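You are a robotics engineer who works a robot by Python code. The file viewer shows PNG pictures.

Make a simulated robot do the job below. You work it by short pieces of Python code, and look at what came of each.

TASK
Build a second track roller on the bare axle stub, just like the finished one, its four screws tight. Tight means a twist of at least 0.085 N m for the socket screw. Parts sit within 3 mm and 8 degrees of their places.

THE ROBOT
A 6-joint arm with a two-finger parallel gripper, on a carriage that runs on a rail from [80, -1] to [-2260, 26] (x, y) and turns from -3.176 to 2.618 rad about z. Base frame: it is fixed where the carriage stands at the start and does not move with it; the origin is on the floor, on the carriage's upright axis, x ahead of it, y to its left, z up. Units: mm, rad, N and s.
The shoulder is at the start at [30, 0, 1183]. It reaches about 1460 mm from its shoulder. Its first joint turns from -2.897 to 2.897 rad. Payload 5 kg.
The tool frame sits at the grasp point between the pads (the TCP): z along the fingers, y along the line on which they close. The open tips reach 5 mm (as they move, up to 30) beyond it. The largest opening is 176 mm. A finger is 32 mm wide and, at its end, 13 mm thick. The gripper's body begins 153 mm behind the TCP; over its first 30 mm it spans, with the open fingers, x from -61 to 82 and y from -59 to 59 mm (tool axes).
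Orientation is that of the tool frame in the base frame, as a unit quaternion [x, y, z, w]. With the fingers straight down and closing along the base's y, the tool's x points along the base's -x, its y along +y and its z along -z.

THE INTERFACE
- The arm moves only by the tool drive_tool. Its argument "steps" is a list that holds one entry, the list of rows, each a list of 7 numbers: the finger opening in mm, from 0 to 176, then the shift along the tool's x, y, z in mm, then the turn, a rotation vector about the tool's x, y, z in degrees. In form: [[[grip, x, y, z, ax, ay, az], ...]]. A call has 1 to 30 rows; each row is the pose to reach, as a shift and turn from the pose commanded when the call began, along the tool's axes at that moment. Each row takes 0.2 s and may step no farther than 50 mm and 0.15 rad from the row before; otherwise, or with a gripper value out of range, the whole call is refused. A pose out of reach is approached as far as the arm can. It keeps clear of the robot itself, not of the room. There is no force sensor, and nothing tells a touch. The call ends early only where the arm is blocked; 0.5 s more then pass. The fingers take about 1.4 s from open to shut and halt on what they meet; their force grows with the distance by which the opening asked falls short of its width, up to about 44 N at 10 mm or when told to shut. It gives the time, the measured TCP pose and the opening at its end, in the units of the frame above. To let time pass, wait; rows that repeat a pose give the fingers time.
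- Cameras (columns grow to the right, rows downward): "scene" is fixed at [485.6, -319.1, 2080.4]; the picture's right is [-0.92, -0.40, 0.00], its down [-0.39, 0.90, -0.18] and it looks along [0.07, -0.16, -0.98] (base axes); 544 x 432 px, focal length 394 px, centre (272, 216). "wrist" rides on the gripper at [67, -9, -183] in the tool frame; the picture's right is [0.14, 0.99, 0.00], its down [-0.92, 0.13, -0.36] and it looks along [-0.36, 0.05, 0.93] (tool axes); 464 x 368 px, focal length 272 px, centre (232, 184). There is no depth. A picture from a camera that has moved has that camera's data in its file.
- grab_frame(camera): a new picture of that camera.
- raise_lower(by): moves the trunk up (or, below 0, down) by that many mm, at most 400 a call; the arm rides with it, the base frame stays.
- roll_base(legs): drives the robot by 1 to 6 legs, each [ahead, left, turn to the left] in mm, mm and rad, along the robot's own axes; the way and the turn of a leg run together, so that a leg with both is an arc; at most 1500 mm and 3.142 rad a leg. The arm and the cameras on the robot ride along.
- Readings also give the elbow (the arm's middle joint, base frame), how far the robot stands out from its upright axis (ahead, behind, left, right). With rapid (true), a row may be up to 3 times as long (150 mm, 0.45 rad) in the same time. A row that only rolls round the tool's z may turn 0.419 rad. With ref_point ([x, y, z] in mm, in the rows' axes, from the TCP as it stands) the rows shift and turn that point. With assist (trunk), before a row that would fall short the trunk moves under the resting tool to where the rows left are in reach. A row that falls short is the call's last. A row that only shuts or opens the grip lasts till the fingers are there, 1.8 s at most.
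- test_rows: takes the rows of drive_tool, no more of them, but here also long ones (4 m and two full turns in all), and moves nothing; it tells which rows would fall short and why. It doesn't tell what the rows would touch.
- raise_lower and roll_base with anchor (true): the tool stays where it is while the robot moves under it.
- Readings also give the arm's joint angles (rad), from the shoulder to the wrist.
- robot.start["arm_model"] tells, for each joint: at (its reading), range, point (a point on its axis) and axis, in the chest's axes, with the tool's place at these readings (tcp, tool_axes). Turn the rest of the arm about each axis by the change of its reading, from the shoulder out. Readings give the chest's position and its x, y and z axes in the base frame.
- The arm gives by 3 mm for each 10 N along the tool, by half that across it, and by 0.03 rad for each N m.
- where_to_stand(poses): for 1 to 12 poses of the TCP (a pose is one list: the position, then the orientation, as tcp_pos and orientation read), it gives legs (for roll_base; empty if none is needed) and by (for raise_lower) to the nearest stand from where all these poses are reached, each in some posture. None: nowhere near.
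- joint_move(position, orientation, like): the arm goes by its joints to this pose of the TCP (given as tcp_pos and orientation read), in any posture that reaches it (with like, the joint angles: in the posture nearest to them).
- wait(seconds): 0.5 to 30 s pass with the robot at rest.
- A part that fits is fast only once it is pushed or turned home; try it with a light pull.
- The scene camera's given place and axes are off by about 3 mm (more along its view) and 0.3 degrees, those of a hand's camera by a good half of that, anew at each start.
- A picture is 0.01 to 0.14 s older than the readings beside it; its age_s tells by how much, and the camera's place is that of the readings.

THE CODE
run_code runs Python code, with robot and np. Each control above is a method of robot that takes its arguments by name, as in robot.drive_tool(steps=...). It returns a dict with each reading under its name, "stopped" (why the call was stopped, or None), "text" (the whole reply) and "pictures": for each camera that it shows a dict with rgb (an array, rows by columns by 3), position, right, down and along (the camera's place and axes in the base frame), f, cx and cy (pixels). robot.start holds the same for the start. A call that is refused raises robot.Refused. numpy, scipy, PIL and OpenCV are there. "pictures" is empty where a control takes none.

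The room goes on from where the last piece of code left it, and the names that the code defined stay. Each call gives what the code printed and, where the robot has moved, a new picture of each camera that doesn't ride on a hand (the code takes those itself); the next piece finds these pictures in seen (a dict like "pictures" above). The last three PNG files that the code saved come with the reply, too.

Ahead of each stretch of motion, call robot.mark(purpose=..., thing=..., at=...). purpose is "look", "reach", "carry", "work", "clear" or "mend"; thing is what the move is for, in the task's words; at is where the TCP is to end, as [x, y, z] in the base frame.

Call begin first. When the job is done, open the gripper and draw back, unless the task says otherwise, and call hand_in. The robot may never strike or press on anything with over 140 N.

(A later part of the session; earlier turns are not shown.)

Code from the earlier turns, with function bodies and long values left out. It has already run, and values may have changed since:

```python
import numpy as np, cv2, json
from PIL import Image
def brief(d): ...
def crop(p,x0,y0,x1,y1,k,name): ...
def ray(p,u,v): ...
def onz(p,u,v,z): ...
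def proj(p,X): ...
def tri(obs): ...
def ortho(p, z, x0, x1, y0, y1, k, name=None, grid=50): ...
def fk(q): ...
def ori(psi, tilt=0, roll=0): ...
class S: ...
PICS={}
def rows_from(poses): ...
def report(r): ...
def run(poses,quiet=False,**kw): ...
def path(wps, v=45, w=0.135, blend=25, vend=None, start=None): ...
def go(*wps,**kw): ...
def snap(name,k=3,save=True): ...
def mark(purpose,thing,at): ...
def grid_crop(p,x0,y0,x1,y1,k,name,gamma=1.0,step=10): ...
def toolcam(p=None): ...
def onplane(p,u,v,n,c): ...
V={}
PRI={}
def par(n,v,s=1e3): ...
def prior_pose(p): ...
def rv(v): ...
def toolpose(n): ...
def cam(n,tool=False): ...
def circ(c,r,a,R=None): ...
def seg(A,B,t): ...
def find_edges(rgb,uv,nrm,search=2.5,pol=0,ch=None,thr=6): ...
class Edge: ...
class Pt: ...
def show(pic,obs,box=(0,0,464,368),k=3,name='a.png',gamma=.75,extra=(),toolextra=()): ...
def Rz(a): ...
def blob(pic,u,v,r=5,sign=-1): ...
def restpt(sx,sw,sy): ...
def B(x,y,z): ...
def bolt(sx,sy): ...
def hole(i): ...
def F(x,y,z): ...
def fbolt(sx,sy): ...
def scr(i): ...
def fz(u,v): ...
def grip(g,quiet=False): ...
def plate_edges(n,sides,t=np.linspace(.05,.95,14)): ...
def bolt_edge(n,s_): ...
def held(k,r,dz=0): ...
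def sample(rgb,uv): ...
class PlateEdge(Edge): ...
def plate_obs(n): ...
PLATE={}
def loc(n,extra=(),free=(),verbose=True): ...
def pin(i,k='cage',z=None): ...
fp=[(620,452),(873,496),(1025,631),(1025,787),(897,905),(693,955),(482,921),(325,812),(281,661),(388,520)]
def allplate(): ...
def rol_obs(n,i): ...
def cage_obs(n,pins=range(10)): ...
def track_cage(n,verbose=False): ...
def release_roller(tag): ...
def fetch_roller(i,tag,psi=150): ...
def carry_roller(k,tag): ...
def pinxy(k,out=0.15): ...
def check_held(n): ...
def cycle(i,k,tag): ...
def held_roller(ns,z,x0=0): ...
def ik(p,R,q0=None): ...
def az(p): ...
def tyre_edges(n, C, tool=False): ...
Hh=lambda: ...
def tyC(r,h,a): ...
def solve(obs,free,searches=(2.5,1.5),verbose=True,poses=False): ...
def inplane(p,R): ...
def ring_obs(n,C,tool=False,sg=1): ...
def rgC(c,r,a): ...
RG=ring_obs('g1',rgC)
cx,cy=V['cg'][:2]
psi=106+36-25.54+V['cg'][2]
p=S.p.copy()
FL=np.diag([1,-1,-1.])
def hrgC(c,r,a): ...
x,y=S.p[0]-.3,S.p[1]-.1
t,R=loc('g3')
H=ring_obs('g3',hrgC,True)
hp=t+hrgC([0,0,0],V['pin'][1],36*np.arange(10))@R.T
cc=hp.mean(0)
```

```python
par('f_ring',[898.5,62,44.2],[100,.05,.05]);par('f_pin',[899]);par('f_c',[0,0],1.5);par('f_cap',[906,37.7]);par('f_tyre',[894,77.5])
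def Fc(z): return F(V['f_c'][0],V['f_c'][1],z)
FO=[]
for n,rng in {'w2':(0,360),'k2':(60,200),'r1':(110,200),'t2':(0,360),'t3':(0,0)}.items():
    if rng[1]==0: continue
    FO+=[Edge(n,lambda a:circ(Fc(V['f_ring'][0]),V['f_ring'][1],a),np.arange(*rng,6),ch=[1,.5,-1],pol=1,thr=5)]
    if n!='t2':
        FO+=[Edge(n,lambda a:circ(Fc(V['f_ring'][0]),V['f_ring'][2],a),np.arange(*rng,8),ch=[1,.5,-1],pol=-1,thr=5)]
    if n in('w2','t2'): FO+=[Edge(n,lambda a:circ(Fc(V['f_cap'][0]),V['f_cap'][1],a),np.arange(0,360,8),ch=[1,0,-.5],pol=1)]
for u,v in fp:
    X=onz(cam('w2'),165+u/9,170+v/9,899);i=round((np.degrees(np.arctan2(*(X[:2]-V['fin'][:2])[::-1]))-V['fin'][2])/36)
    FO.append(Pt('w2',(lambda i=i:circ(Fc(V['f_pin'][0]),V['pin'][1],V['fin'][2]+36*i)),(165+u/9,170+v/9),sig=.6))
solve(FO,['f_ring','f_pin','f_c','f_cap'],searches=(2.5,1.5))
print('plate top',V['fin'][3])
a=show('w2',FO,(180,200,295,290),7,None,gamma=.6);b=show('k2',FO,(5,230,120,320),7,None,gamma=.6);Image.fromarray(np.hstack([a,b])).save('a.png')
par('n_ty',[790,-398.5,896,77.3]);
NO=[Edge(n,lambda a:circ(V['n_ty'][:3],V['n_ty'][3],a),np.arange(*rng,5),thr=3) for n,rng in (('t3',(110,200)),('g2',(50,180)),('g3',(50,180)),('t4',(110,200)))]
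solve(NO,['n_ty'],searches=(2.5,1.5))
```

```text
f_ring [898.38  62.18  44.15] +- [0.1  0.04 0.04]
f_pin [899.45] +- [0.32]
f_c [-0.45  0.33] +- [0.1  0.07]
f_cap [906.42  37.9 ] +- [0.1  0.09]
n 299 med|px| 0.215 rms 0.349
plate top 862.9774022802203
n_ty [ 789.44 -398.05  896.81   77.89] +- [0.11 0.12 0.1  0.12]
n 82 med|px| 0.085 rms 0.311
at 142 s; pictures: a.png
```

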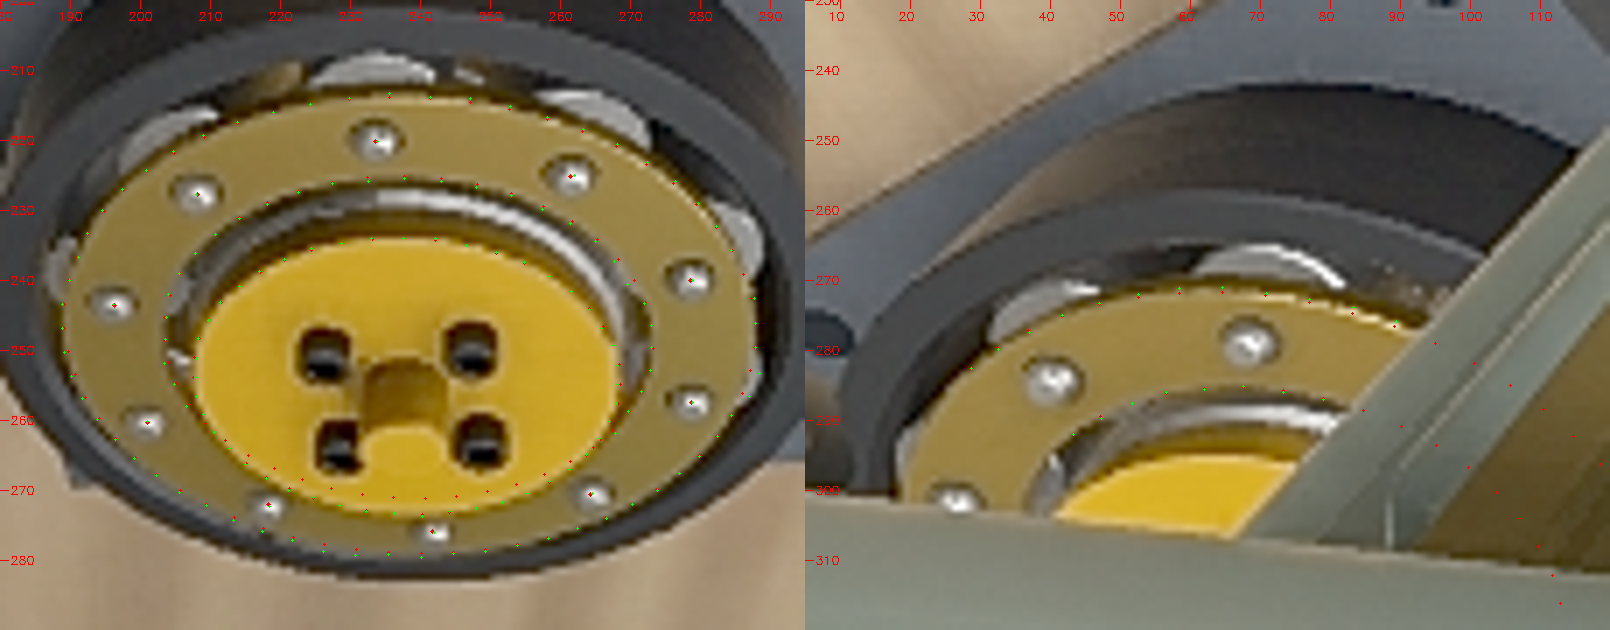

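```python
def ring_state(n):
    t,R=loc(n)
    H=ring_obs(n,hrgC,True);solve(H,['h_rg'],searches=(3,1.5))
    hp=t+hrgC([0,0,0],V['pin'][1],36*np.arange(10))@R.T;cc=hp.mean(0);print('ring top',cc,'z range',np.ptp(hp[:,2]))
    par('pz',[903.3]);O=[Edge(n,(lambda a,i=i:circ(circ([*V['cg'][:2],V['pz'][0]],V['pin'][1],V['cg'][2]+36*i),V['pintip'][0],a)),np.arange(0,360,30),pol=1,ch=[0,0,1],thr=12,sig=.6) for i in range(10)]
    solve(O,['pz','cg'],searches=(2,1.2))
x,y=S.p[:2]
mark('work','top ring of the cage',[x,y,918.5])
go(([x,y,911],None,None,2.2))
snap('g4',save=False);ring_state('g3');ring_state('g4')
a=show('g3',[],(150,80,325,245),4,None);b=show('g4',[],(150,80,325,245),4,None);Image.fromarray(np.hstack([a,b])).save('a.png')
```

```text
t 143.4 cmd [ 789.1 -398.9  911. ] meas-cmd [-0.9  0.6 10.2] fk-cmd [ 1.1 -0.2  9.4] rot [-0.16 -0.04  0.07] grip 123.7 q [0.483, 0.846, 0.0, 1.583, -0.002, 0.71, 0.627] trunk [-150.0, 200.0] 
n 100 med|px| 0.06 rms 0.1
g3 true-cmd [0.03 0.05 2.58] rot [-0.16 -0.1   0.1 ] edge pts [5, 0, 11, 9, 29, 15, 16, 15]
h_rg [ 0.06  0.22 17.    0.03 -0.12 80.38] +- [0.04 0.04 0.13 0.16 0.15 0.05]
n 244 med|px| 0.107 rms 0.204
ring top [ 789.33017206 -398.70674413  903.37576971] z range 0.5791366155651758
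pz [903.98] +- [0.26]
cg [ 789.46 -398.45   -0.07] +- [0.08 0.09 0.07]
n 120 med|px| 0.217 rms 0.321
n 102 med|px| 0.064 rms 0.123
g4 true-cmd [-0.05  0.1   8.98] rot [-0.13 -0.14  0.1 ] edge pts [5, 0, 12, 9, 30, 15, 16, 15]
h_rg [ 0.06  0.19 17.02  0.01 -0.17 80.39] +- [0.04 0.04 0.13 0.16 0.15 0.05]
n 244 med|px| 0.104 rms 0.223
ring top [ 789.24101455 -398.66443676  902.95695888] z range 0.61530797183309
pz [903.8] +- [0.25]
cg [ 789.37 -398.4    -0.07] +- [0.08 0.08 0.07]
n 120 med|px| 0.205 rms 0.273
at 143 s; pictures: scene, a.png
```

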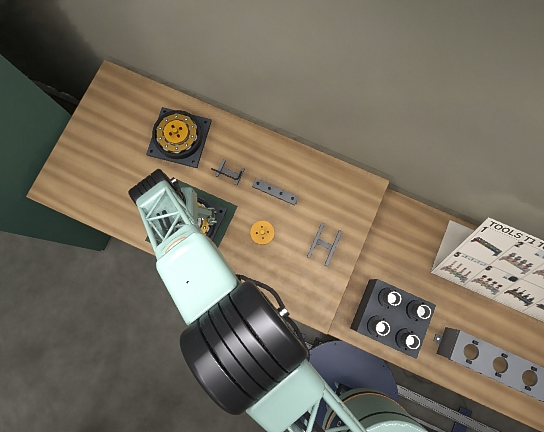

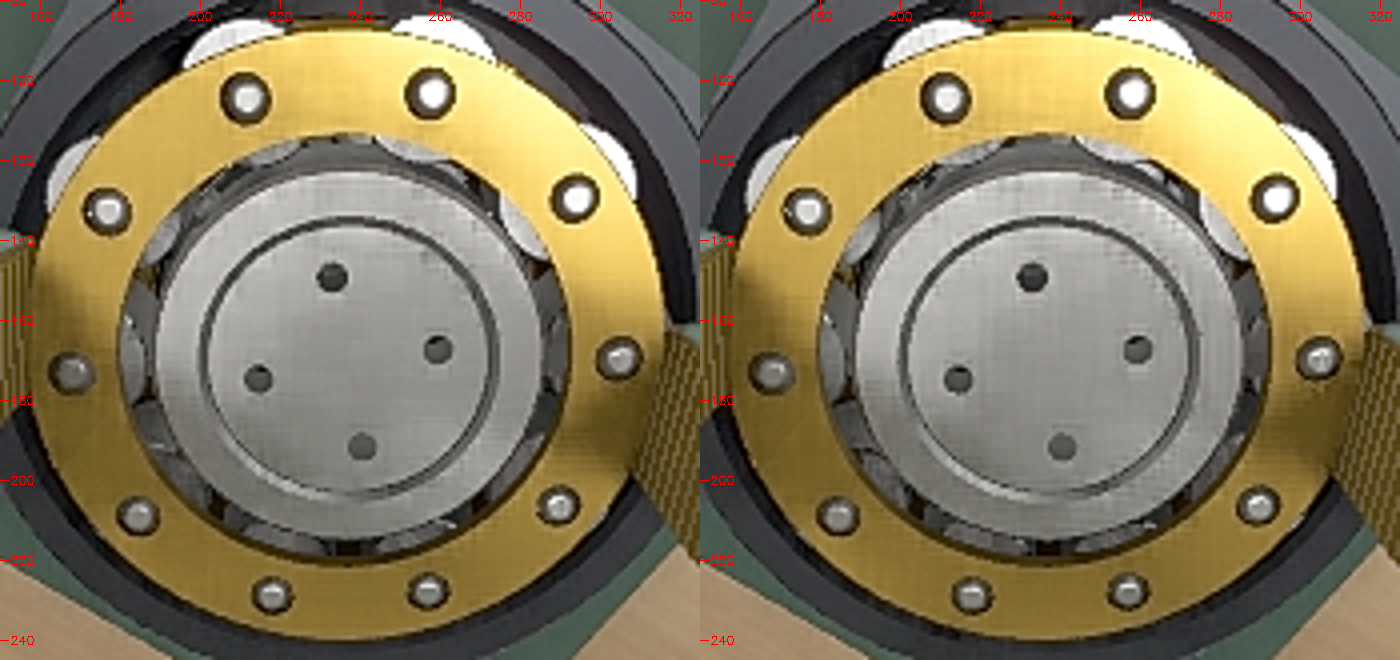

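```python
go(([x,y,923],None,None,4))
snap('g5',save=False);ring_state('g5')
a=show('g4',[],(150,80,325,245),4,None);b=show('g5',[],(150,80,325,245),4,None);Image.fromarray(np.hstack([a,b])).save('a.png')
```

```text
t 144.7 cmd [ 789.1 -398.9  923. ] meas-cmd [ 0.4  0.1 -0.2] fk-cmd [0.1 0.  0.3] rot [-0.16 -0.04  0.07] grip 123.7 q [0.483, 0.841, 0.0, 1.587, -0.003, 0.709, 0.628] trunk [-150.0, 200.0] 
n 102 med|px| 0.062 rms 0.093
g5 true-cmd [ 0.06  0.09 -1.52] rot [-0.18 -0.02  0.12] edge pts [5, 0, 12, 9, 30, 15, 16, 15]
h_rg [ 0.06  0.21 17.03  0.03 -0.14 80.37] +- [0.04 0.04 0.13 0.16 0.15 0.05]
n 244 med|px| 0.099 rms 0.21
ring top [ 789.33843396 -398.68227067  904.45415163] z range 0.5995426832406565
pz [904.26] +- [0.25]
cg [ 789.55 -398.48   -0.05] +- [0.08 0.08 0.07]
n 120 med|px| 0.172 rms 0.268
at 145 s; pictures: scene, a.png
```

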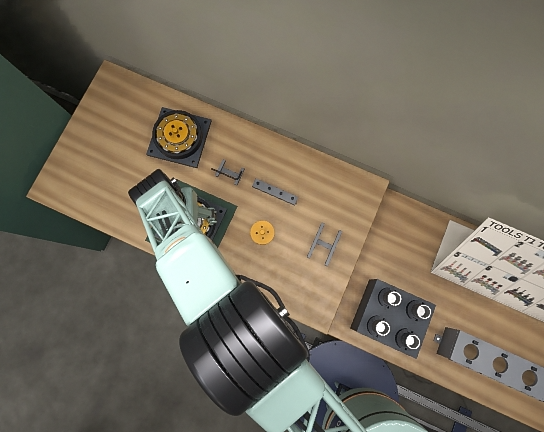

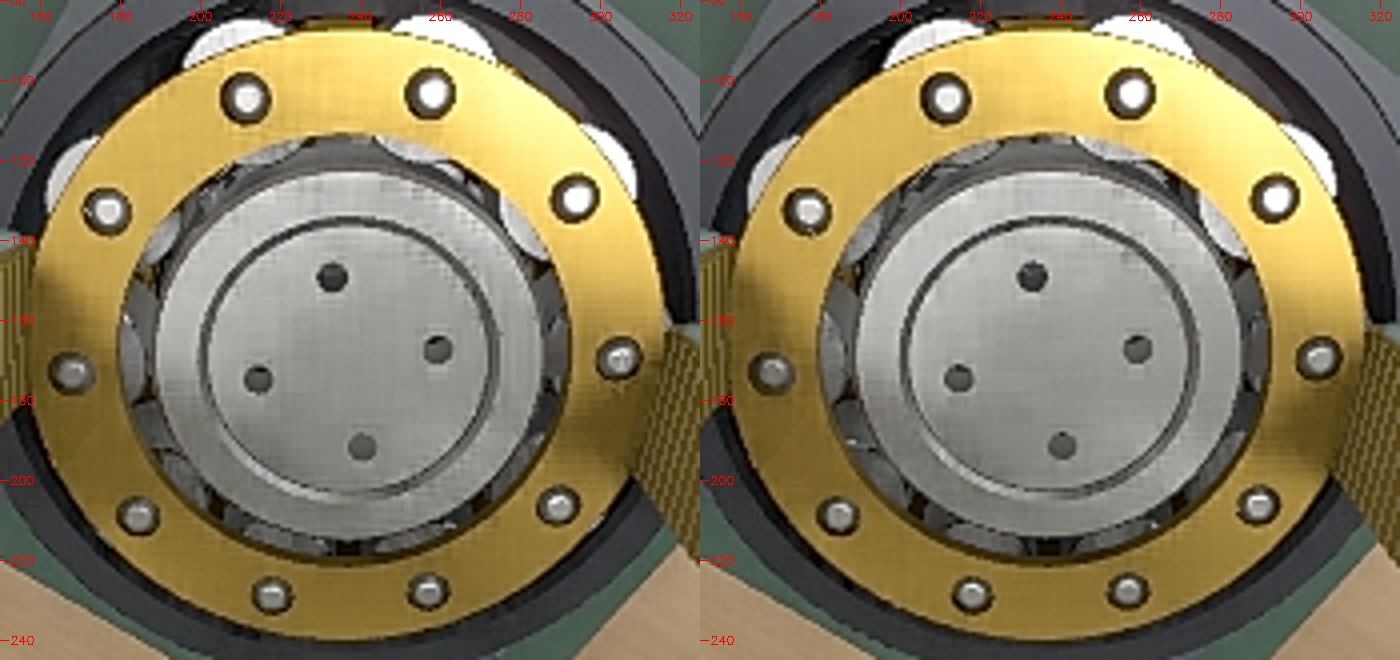

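```python
mark('clear','top ring of the cage',[x,y,921])
go(([x,y,919.5],None,None,3))
grip(140)
snap('g6',save=False)
def ring_world(n,verbose=True):
    loc(n)
    par('nr',[789.4,-398.6,902,0,0,0],[3,3,10,3,3,3])
    C=lambda c,r,a: V['nr'][:3]+(circ(c,r,a)@Rz(V['nr'][5]).T)@rv([V['nr'][3],V['nr'][4],0]).T
    O=ring_obs(n,C);solve(O,['nr'],searches=(3,1.5))
    par('pz',[903.3]);O2=[Edge(n,(lambda a,i=i:circ(circ([*V['cg'][:2],V['pz'][0]],V['pin'][1],V['cg'][2]+36*i),V['pintip'][0],a)),np.arange(0,360,30),pol=1,ch=[0,0,1],thr=12,sig=.6) for i in range(10)]
    solve(O2,['pz','cg'],searches=(2,1.2));return O
O=ring_world('g6')
show('g6',[],(130,60,340,260),7,'a.png')
```

```text
t 145.3 cmd [ 789.1 -398.9  919.5] meas-cmd [0.5 0.8 2.1] fk-cmd [ 0.3 -0.1  1.1] rot [-0.16 -0.04  0.07] grip 123.7 q [0.483, 0.845, 0.0, 1.585, -0.003, 0.709, 0.627] trunk [-150.0, 200.0] 
t 146.1 cmd [ 789.1 -398.9  919.5] meas-cmd [ 0.7  0.3 -1. ] fk-cmd [ 0.8 -0.1  0.2] rot [-0.06 -0.1  -0.02] grip 139.8 q [0.483, 0.846, 0.0, 1.585, -0.002, 0.707, 0.627] trunk [-150.0, 200.0] 
n 98 med|px| 0.051 rms 0.085
g6 true-cmd [ 0.    0.08 -1.19] rot [-0.08 -0.04  0.12] edge pts [4, 0, 10, 9, 30, 15, 15, 15]
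nr [ 789.38 -398.72  901.62    0.01    0.     -0.12] +- [0.04 0.04 0.12 0.15 0.15 0.05]
n 252 med|px| 0.126 rms 0.242
pz [903.95] +- [0.24]
cg [ 789.41 -398.38   -0.08] +- [0.08 0.08 0.07]
n 120 med|px| 0.17 rms 0.239
at 146 s; pictures: scene, a.png
```

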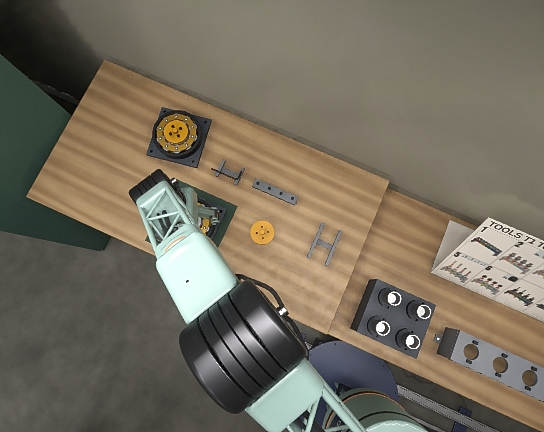

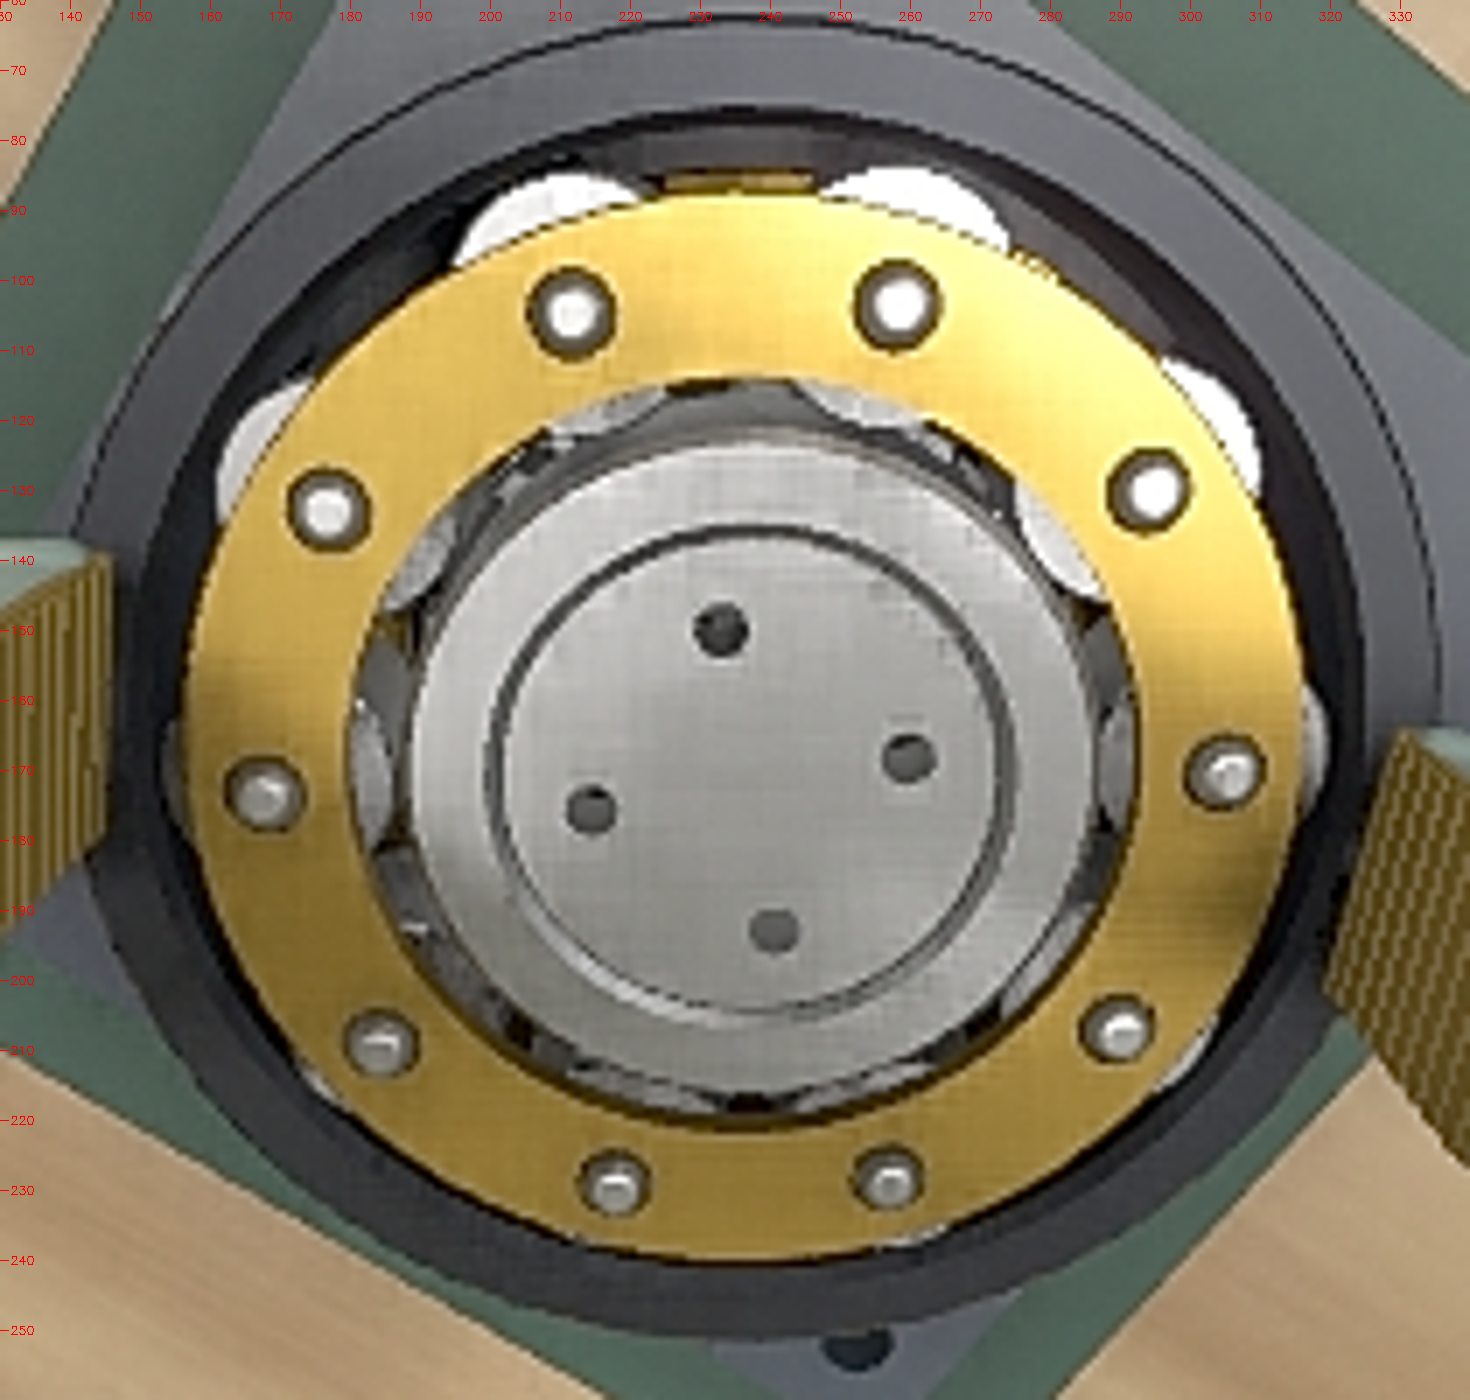

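```python
for k in range(10): par('ar%d'%k,circ([*V['cg'][:2],0],53.33,36*k)[:2],.7)
par('arz',[895]);par('arr',[13,5.1])
O=[]
for n,K in {'k7d':[1,2,3,4,7,8],'k5d':[1,2,8],'k4d':[0,1,2],'k2d':[1],'t3':[3,4,5,6],'k9d':[3]}.items():
    for k in K:
        O+=[Edge(n,(lambda a,k=k:circ([*V['ar%d'%k],V['arz'][0]],V['arr'][0],a)),np.arange(0,360,15),pol=1,ch=[0,0,1],thr=15)]
solve(O,['arz','arr']+['ar%d'%k for k in range(10)],searches=(2,1.2));print('plate',V['plate'][0])
# cap
par('cap',[573.5,-462,25]);par('capd',[856,38,3.3]);par('knob',[870,7.5])
def cap_obs(n,C,tool=False,holes=range(4)):
    out=[Edge(n,lambda a:C([0,0,0],V['capd'][1],a),np.arange(0,360,6),pol=1,ch=[1,.3,-1.3],tool=tool,thr=10)]
    for i in holes: out.append(Edge(n,(lambda a,i=i:C(circ([0,0,0],V['stub'][2],90*i),V['capd'][2],a)),np.arange(0,360,30),pol=-1,ch=[1,.5,0],tool=tool,thr=10))
    return out
def capC(c,r,a): return np.array([*V['cap'][:2],V['capd'][0]])+circ(c,r,a)@Rz(V['cap'][2]).T
P=np.array([onz(cam('k0'),u/3,v/3,856) for u,v in [(329,352),(414,342),(434,429),(352,438)]]);cc=P.mean(0);an=np.degrees(np.arctan2(*(P-cc)[:,1::-1].T));print(cc,an)
V['cap'][:]=[*cc[:2],np.mean(an%90)]
CP=sum([cap_obs(n,capC) for n in ('k0','w1','r1')],[])
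solve(CP,['cap','capd'],searches=(2.5,1.5))
print('knob top',tri([(cam('k0'),368/3,399/3),(cam('w1'),1066/3,378/3),(cam('r1'),69/3,414/3),(cam('c2'),36/3,554/3)]))
a=show('k0',CP,(75,75,180,180),7,None);b=show('r1',CP,(0,85,105,190),7,None);Image.fromarray(np.hstack([a,b])).save('a.png')
a=grid_crop(PICS['k0'],0,200,80,270,9,None,.55);b=grid_crop(PICS['g0'],384,160,464,230,9,None,.55);Image.fromarray(np.hstack([a,b])).save('b.png')
```

```text
arz [895.5] +- [0.12]
arr [13.06  5.1 ] +- [   0.02 1000.  ]
ar0 [ 843.09 -398.87] +- [0.17 0.15]
ar1 [ 833.17 -367.81] +- [0.08 0.07]
ar2 [ 806.12 -348.24] +- [0.08 0.07]
ar3 [ 773.15 -347.9 ] +- [0.1  0.06]
ar4 [ 746.18 -367.38] +- [0.1  0.07]
ar5 [ 736.13 -398.82] +- [0.15 0.13]
ar6 [ 746.28 -429.82] +- [0.17 0.17]
ar7 [ 773.13 -450.04] +- [0.12 0.11]
ar8 [ 806.39 -449.69] +- [0.1  0.09]
ar9 [ 832.55 -429.73] +- [0.7 0.7]
n 383 med|px| 0.142 rms 0.371
plate 865.928712561531
[ 572.62988166 -460.83359964  856.        ] [-151.14066542  119.86732197   28.77845065  -60.24963997]
cap [ 572.81 -460.35   29.56] +- [0.04 0.04 0.17]
capd [856.29  38.     3.26] +- [0.07 0.03 0.04]
n 307 med|px| 0.119 rms 0.242
knob top (array([ 572.73349534, -459.91653124,  869.3953504 ]), [array([ 0.15, -0.05]), array([ 0.12, -0.02]), array([-0.68,  0.37]), array([ 0.74, -0.22])])
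at 146 s; pictures: a.png, b.png
```

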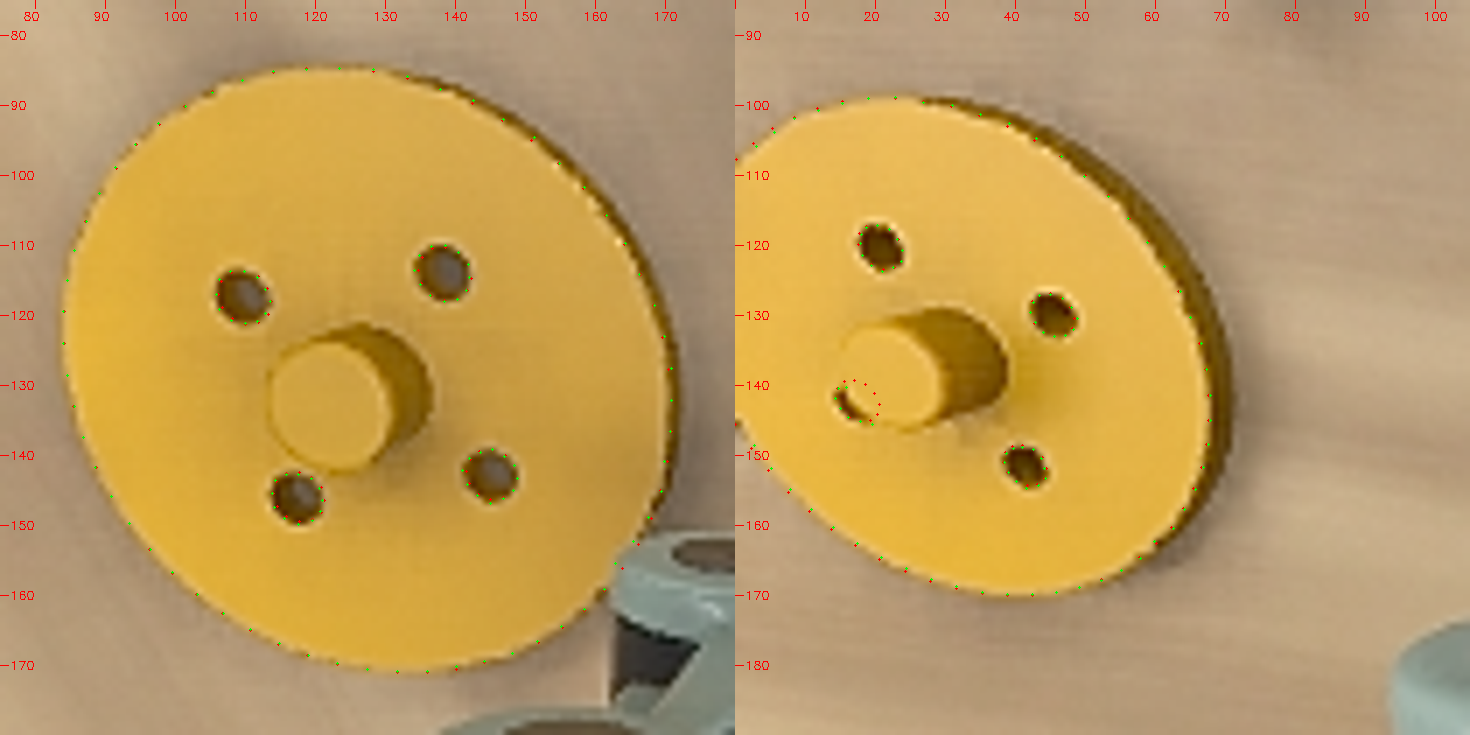

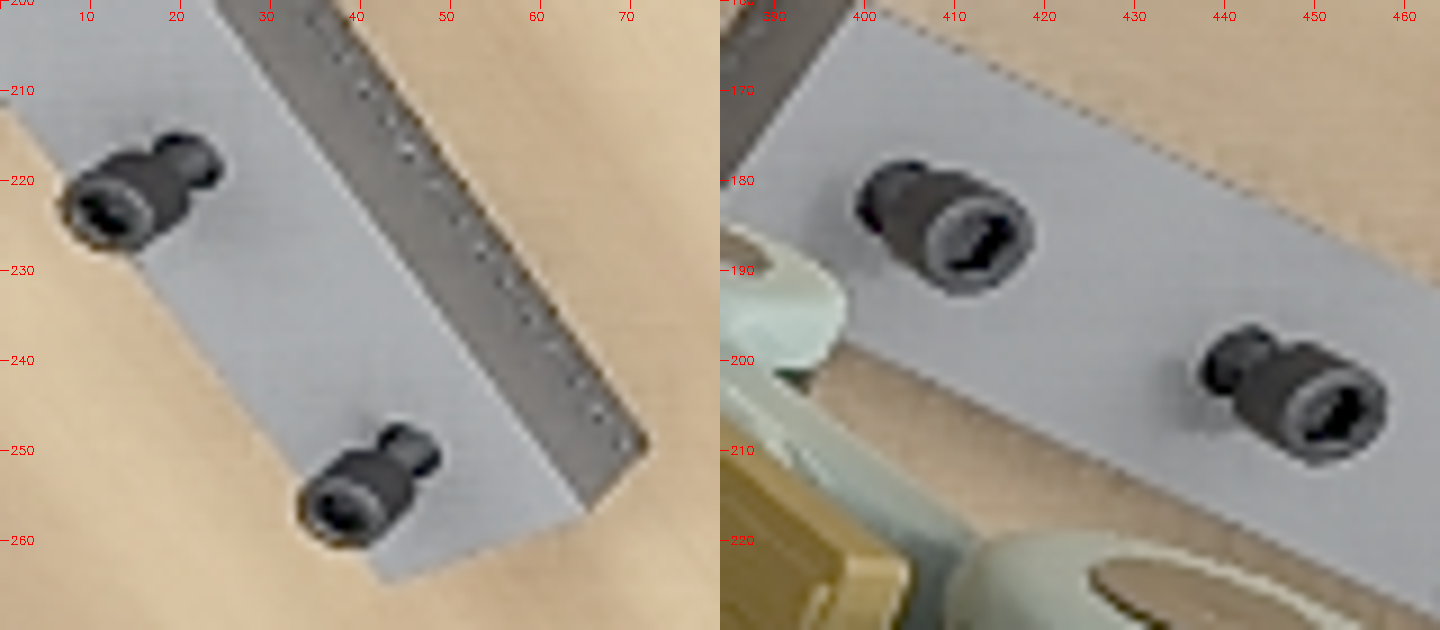

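```python
mark('work','top ring of the cage',[x,y,925])
go(([x,y,929],None,138,8),([x,y,930],None,116,8))
r=S.last;print(r['grip_width'])
snap('g7',save=False)
assert 114.5<r['grip_width']<119
go(([x,y,915],None,116,3.5))
snap('g8',save=False)
ring_world('g7');ring_world('g8')
a=show('g7',[],(140,80,335,245),4,None);b=show('g8',[],(140,80,335,245),4,None);Image.fromarray(np.hstack([a,b])).save('a.png')
```

```text
t 147.7 cmd [ 789.1 -398.9  930. ] meas-cmd [-0.3 -0.1 -1.3] fk-cmd [-0.1  1.3 -1. ] rot [ 0.04 -0.16  0.23] grip 116.4 q [0.483, 0.836, 0.0, 1.583, 0.002, 0.723, 0.623] trunk [-150.0, 200.0] 
116.4
t 149.0 cmd [ 789.1 -398.9  915. ] meas-cmd [-0.7 -0.4  9.8] fk-cmd [ 0.3 -0.1  8. ] rot [-0.13  0.22  0.23] grip 118.0 q [0.482, 0.845, 0.0, 1.578, -0.007, 0.723, 0.63] trunk [-150.0, 200.0] 
n 101 med|px| 0.041 rms 0.1
g7 true-cmd [-0.69 -0.01 -1.35] rot [-0.01 -0.06  0.16] edge pts [5, 0, 12, 9, 29, 15, 17, 14]
nr [ 789.41 -398.73  901.58   -0.09    0.02   -0.12] +- [0.04 0.04 0.15 0.17 0.17 0.05]
n 242 med|px| 0.133 rms 0.252
pz [903.86] +- [0.26]
cg [ 789.41 -398.41   -0.08] +- [0.08 0.09 0.07]
n 119 med|px| 0.151 rms 0.244
n 104 med|px| 0.061 rms 0.116
g8 true-cmd [0.12 0.16 8.56] rot [-0.1   0.    0.14] edge pts [5, 0, 12, 10, 30, 15, 17, 15]
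nr [ 789.27 -398.67  901.21   -0.08   -0.18   -0.14] +- [0.04 0.04 0.14 0.17 0.17 0.05]
n 241 med|px| 0.132 rms 0.27
pz [903.5] +- [0.25]
cg [ 789.29 -398.35   -0.11] +- [0.08 0.09 0.07]
n 120 med|px| 0.149 rms 0.239
at 149 s; pictures: scene, a.png
```

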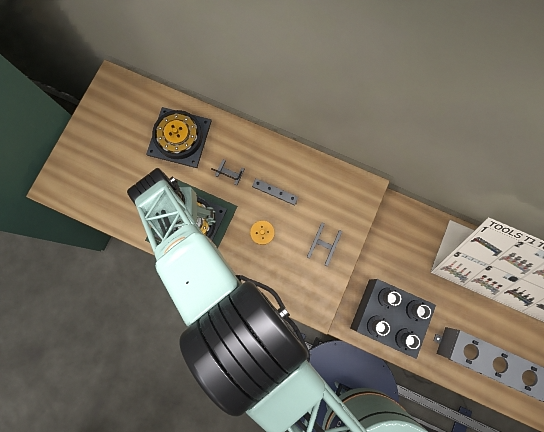

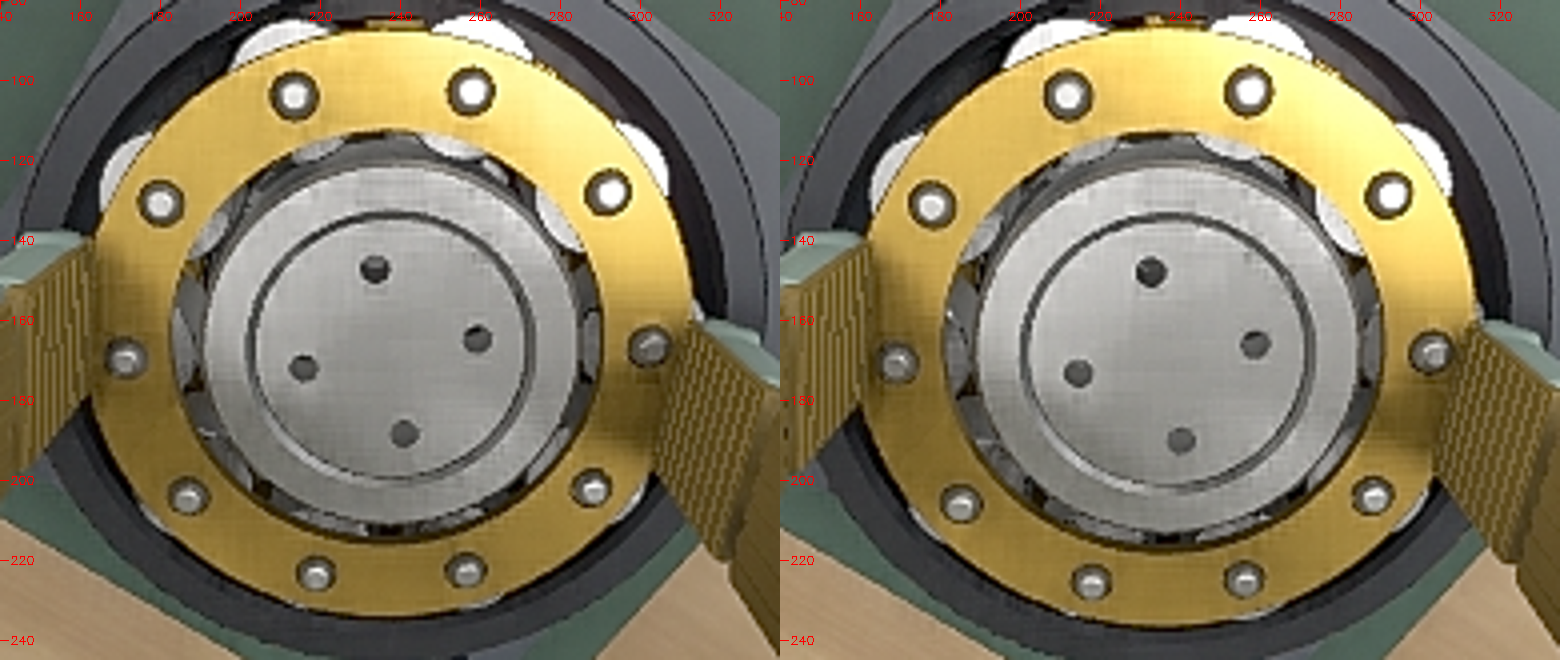

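```python
x,y=V['cap'][:2];p=S.p.copy()
mark('clear','top ring of the cage',p+[0,0,35])
mark('reach','cap of the track roller',[x,y,885.5])
go((p+[0,0,30],None,116,16),(p+[-40,-10,45],None,90,38),([x+14,y+4,918],ori(119.56),32,42),([x,y,906],None,30,14),([x,y,885.5],None,29,8))
r=grip(5);snap('p0',save=False)
assert 11<r['grip_width']<19
par('h_cap',[0,0,29,0,0,119.56-29.56],[3,3,3,2,2,5])
def hcapC(c,r,a): return V['h_cap'][:3]+(circ(c,r,a)@Rz(-V['h_cap'][5]).T@FL)@rv([V['h_cap'][3],V['h_cap'][4],0]).T
H=cap_obs('p0',hcapC,True,holes=[1,3]);solve(H,['h_cap'],searches=(3,1.5))
show('p0',H,(170,100,305,230),9,'a.png')
```

```text
t 152.0 cmd [ 572.8 -460.3  885.5] meas-cmd [ 0.4 -0.4  2.2] fk-cmd [0.1 0.3 0.7] rot [ 0.    0.   -0.07] grip 28.9 q [0.703, 0.749, 0.0, 1.963, 0.0, 0.431, 0.353] trunk [-150.0, 200.0] 
t 153.2 cmd [ 572.8 -460.3  885.5] meas-cmd [-1.2 -0.7  1. ] fk-cmd [ 0.6 -0.1  0.7] rot [ 0.    0.   -0.07] grip 16.2 q [0.703, 0.749, 0.0, 1.963, 0.0, 0.429, 0.353] trunk [-150.0, 200.0] 
h_cap [ 0.14  0.18 28.46  0.56  0.28 89.53] +- [0.14 0.08 0.6  1.26 0.66 0.33]
n 57 med|px| 0.153 rms 0.235
at 153 s; pictures: scene, a.png
```

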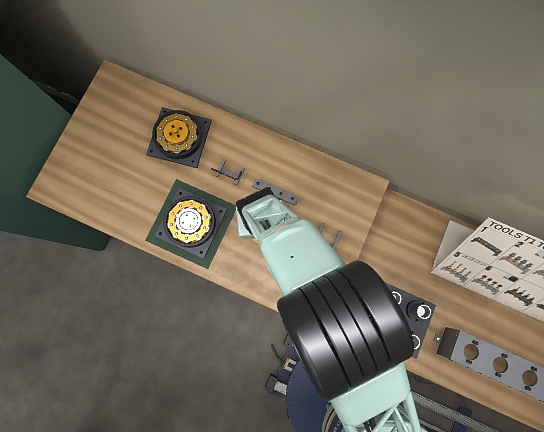

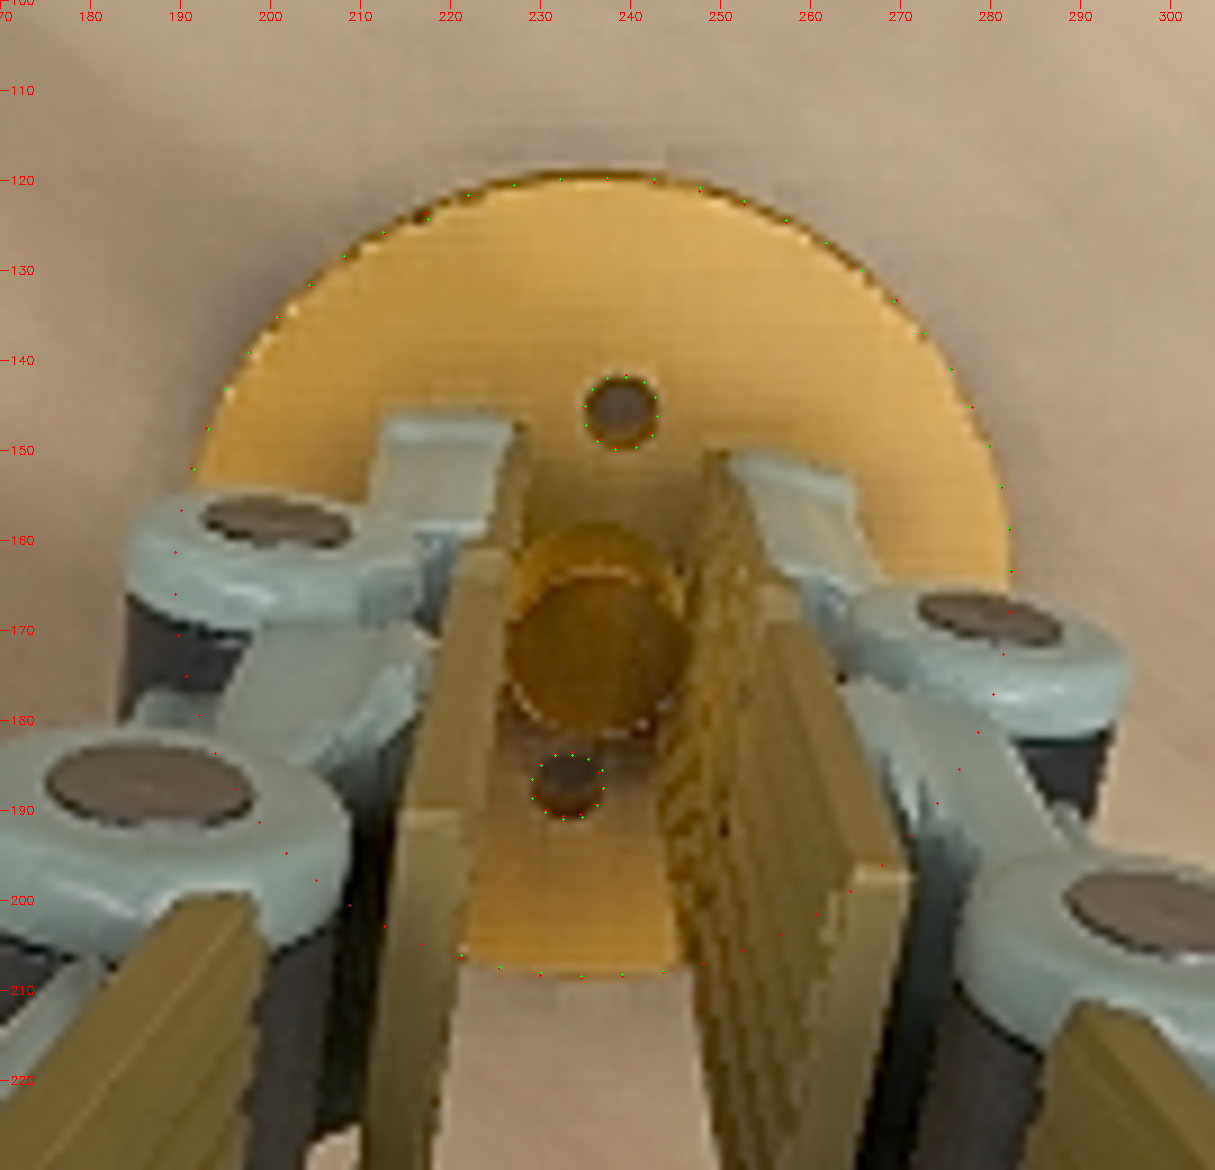

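```python
bx,by=V['base'][:2];psi=45+V['base'][2]+89.7;p=S.p.copy();off=(ori(psi)@V['h_cap'][:3])[:2];x,y=bx-off[0],by-off[1]
mark('carry','cap of the track roller',[x,y,937.5])
go((p+[0,0,18],None,None,12),(p+[35,10,68],None,None,36),([x-12,y-3,961],ori(psi),None,42),([x,y,956],None,None,12),([x,y,942],None,None,6))
snap('p1',save=False)
def cap_state(n):
    t,R=loc(n)
    H=cap_obs(n,hcapC,True,holes=[1,3])+cap_obs('p0',hcapC,True,holes=[1,3])
    par('h_cap',V['h_cap'],[3,3,1,.4,.4,5]);PRI['h_cap'][0][3:5]=0;solve(H,['h_cap'],searches=(2,1.2))
    hp=t+hcapC([0,0,-6.5],V['stub'][2],90*np.arange(4))@R.T;cc=hp.mean(0);an=(np.degrees(np.arctan2(*(hp-cc)[0,1::-1])))%90
    print('cap bottom',cc.round(2),'angle',an.round(2),'stub',V['base'][:2].round(2),45+V['base'][2]);return cc,an,H
cc,an,H=cap_state('p1')
show('p1',H,(140,70,335,250),7,'a.png',extra=[np.array([hole(i)() for i in range(4)])])
```

```text
t 156.2 cmd [ 790.2 -399.1  942. ] meas-cmd [ 0.4  0.8 -0.6] fk-cmd [-1.1  0.5 -0.3] rot [-0.06  0.15  0.22] grip 16.2 q [0.483, 0.824, 0.0, 1.576, -0.002, 0.744, 0.316] trunk [-150.0, 200.0] 
n 121 med|px| 0.052 rms 0.094
p1 true-cmd [-0.34  0.49 -0.19] rot [-0.02  0.07  0.19] edge pts [9, 15, 12, 8, 23, 15, 27, 12]
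h_cap [ 0.09  0.17 28.7   0.12  0.17 89.74] +- [0.08 0.06 0.34 0.38 0.31 0.26]
n 106 med|px| 0.19 rms 0.286
cap bottom [ 789.84 -398.43  906.61] angle 44.54 stub [ 790.22 -398.87] 44.39347590806244
at 156 s; pictures: scene, a.png
```

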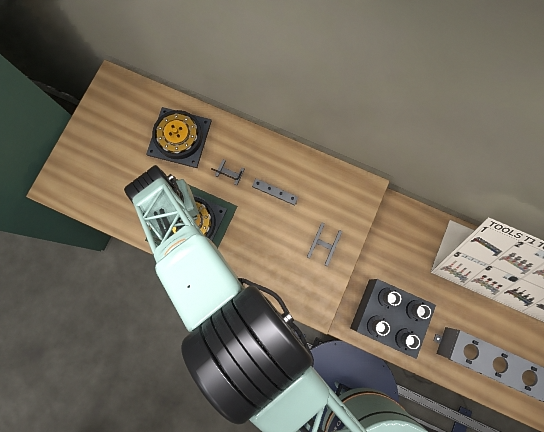

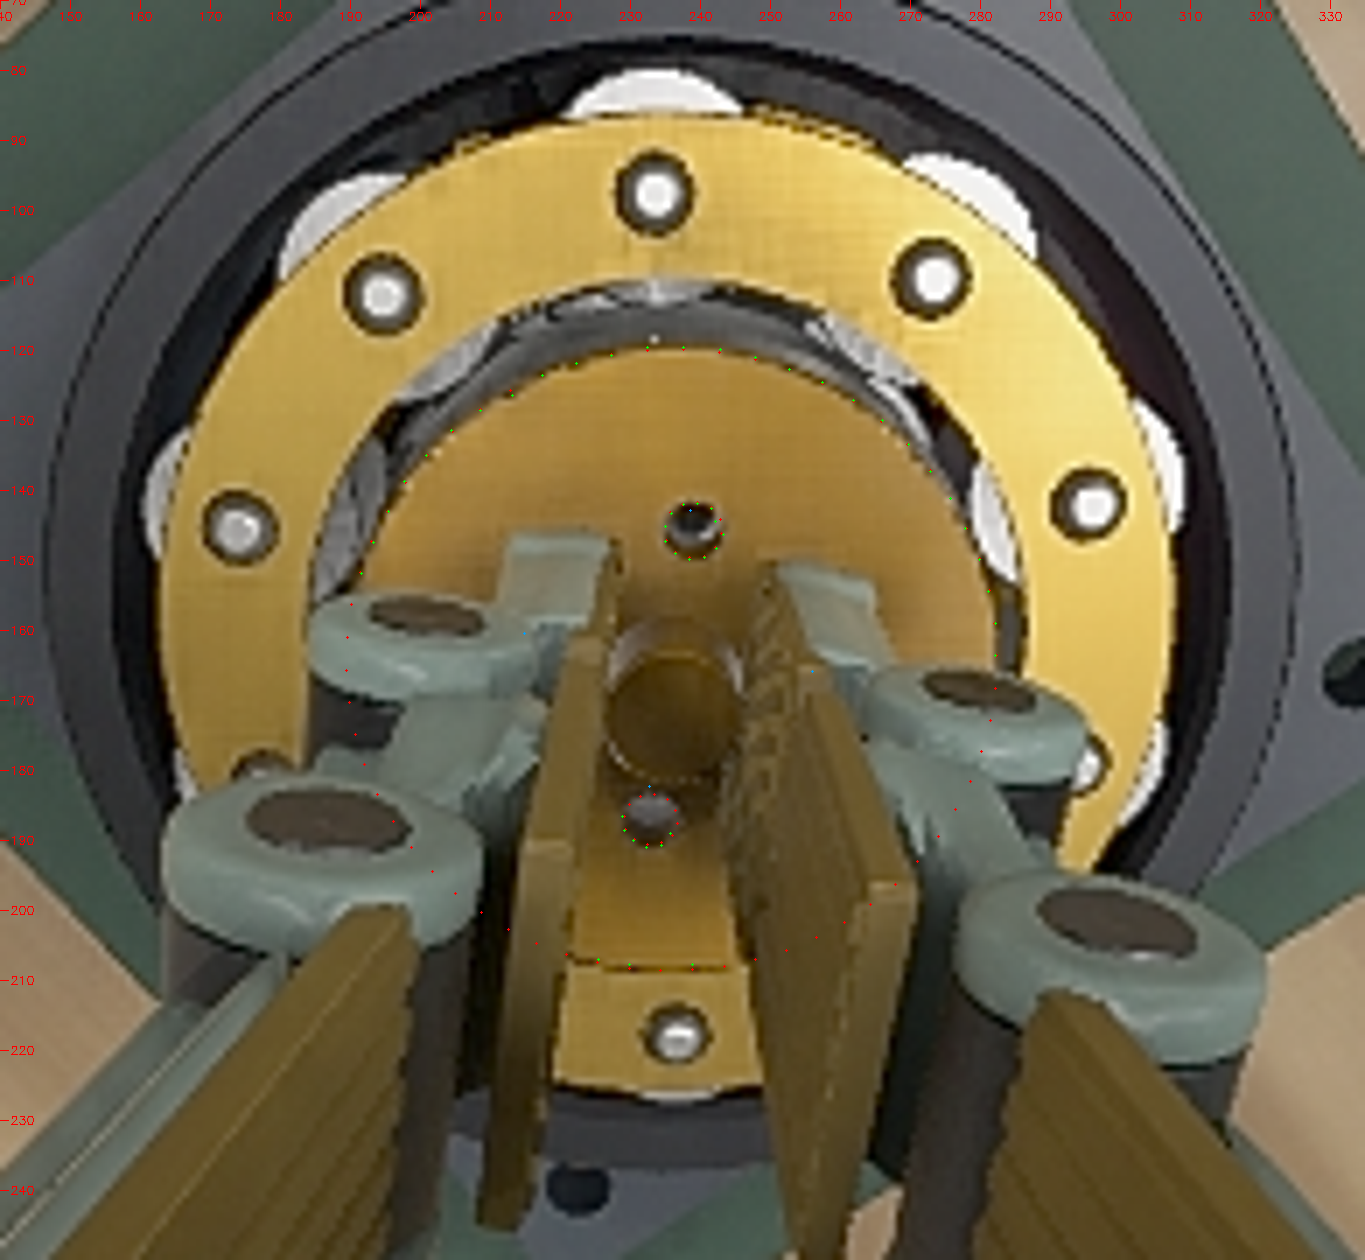

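```python
par('hc',[*V['base'][:2],44.4]);par('hd',[900.5,17.93,2.8])
def hxy(i): return circ([*V['hc'][:2],V['hd'][0]],V['hd'][1],V['hc'][2]+90*i)
O=[Edge(n,(lambda a,i=i:circ(hxy(i),V['hd'][2],a)),np.arange(0,360,30),pol=-1,thr=12) for n in ('g6','g7','g2','c5','r3','k0d','k2','k2d','k4d','t3') for i in range(4)]
solve(O,['hc','hd'],searches=(2,1.2))
d=V['hc'][:2]-cc[:2];x,y=S.p[:2]+0.8*d;psi+=V['hc'][2]-an
go(([x,y,940],ori(psi),None,1.5),([x,y,936.3],None,None,2))
snap('p2',save=False)
cc,an,H=cap_state('p2')
show('p2',H,(190,110,285,215),12,'a.png',extra=[circ(hxy(i),2.8,np.arange(0,360,30)) for i in range(4)])
```

```text
hc [ 790.26 -398.86   44.37] +- [0.02 0.02 0.07]
hd [900.34  17.98   2.93] +- [0.06 0.02 0.02]
n 480 med|px| 0.084 rms 0.16
t 157.2 cmd [ 790.5 -399.4  936.3] meas-cmd [-0.5  0.7  1.6] fk-cmd [0.  0.6 1.8] rot [-0.06  0.15 -0.08] grip 16.2 q [0.483, 0.829, 0.0, 1.574, 0.0, 0.74, 0.325] trunk [-150.0, 200.0] 
n 124 med|px| 0.052 rms 0.147
p2 true-cmd [-0.06  0.04  1.17] rot [-0.05  0.06 -0.16] edge pts [9, 15, 12, 7, 24, 15, 27, 15]
h_cap [ 0.06  0.18 28.69  0.12  0.05 89.76] +- [0.08 0.06 0.33 0.38 0.31 0.25]
n 110 med|px| 0.187 rms 0.286
cap bottom [ 790.5  -399.27  902.28] angle 44.01 stub [ 790.22 -398.87] 44.39347590806244
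at 157 s; pictures: scene, a.png
```

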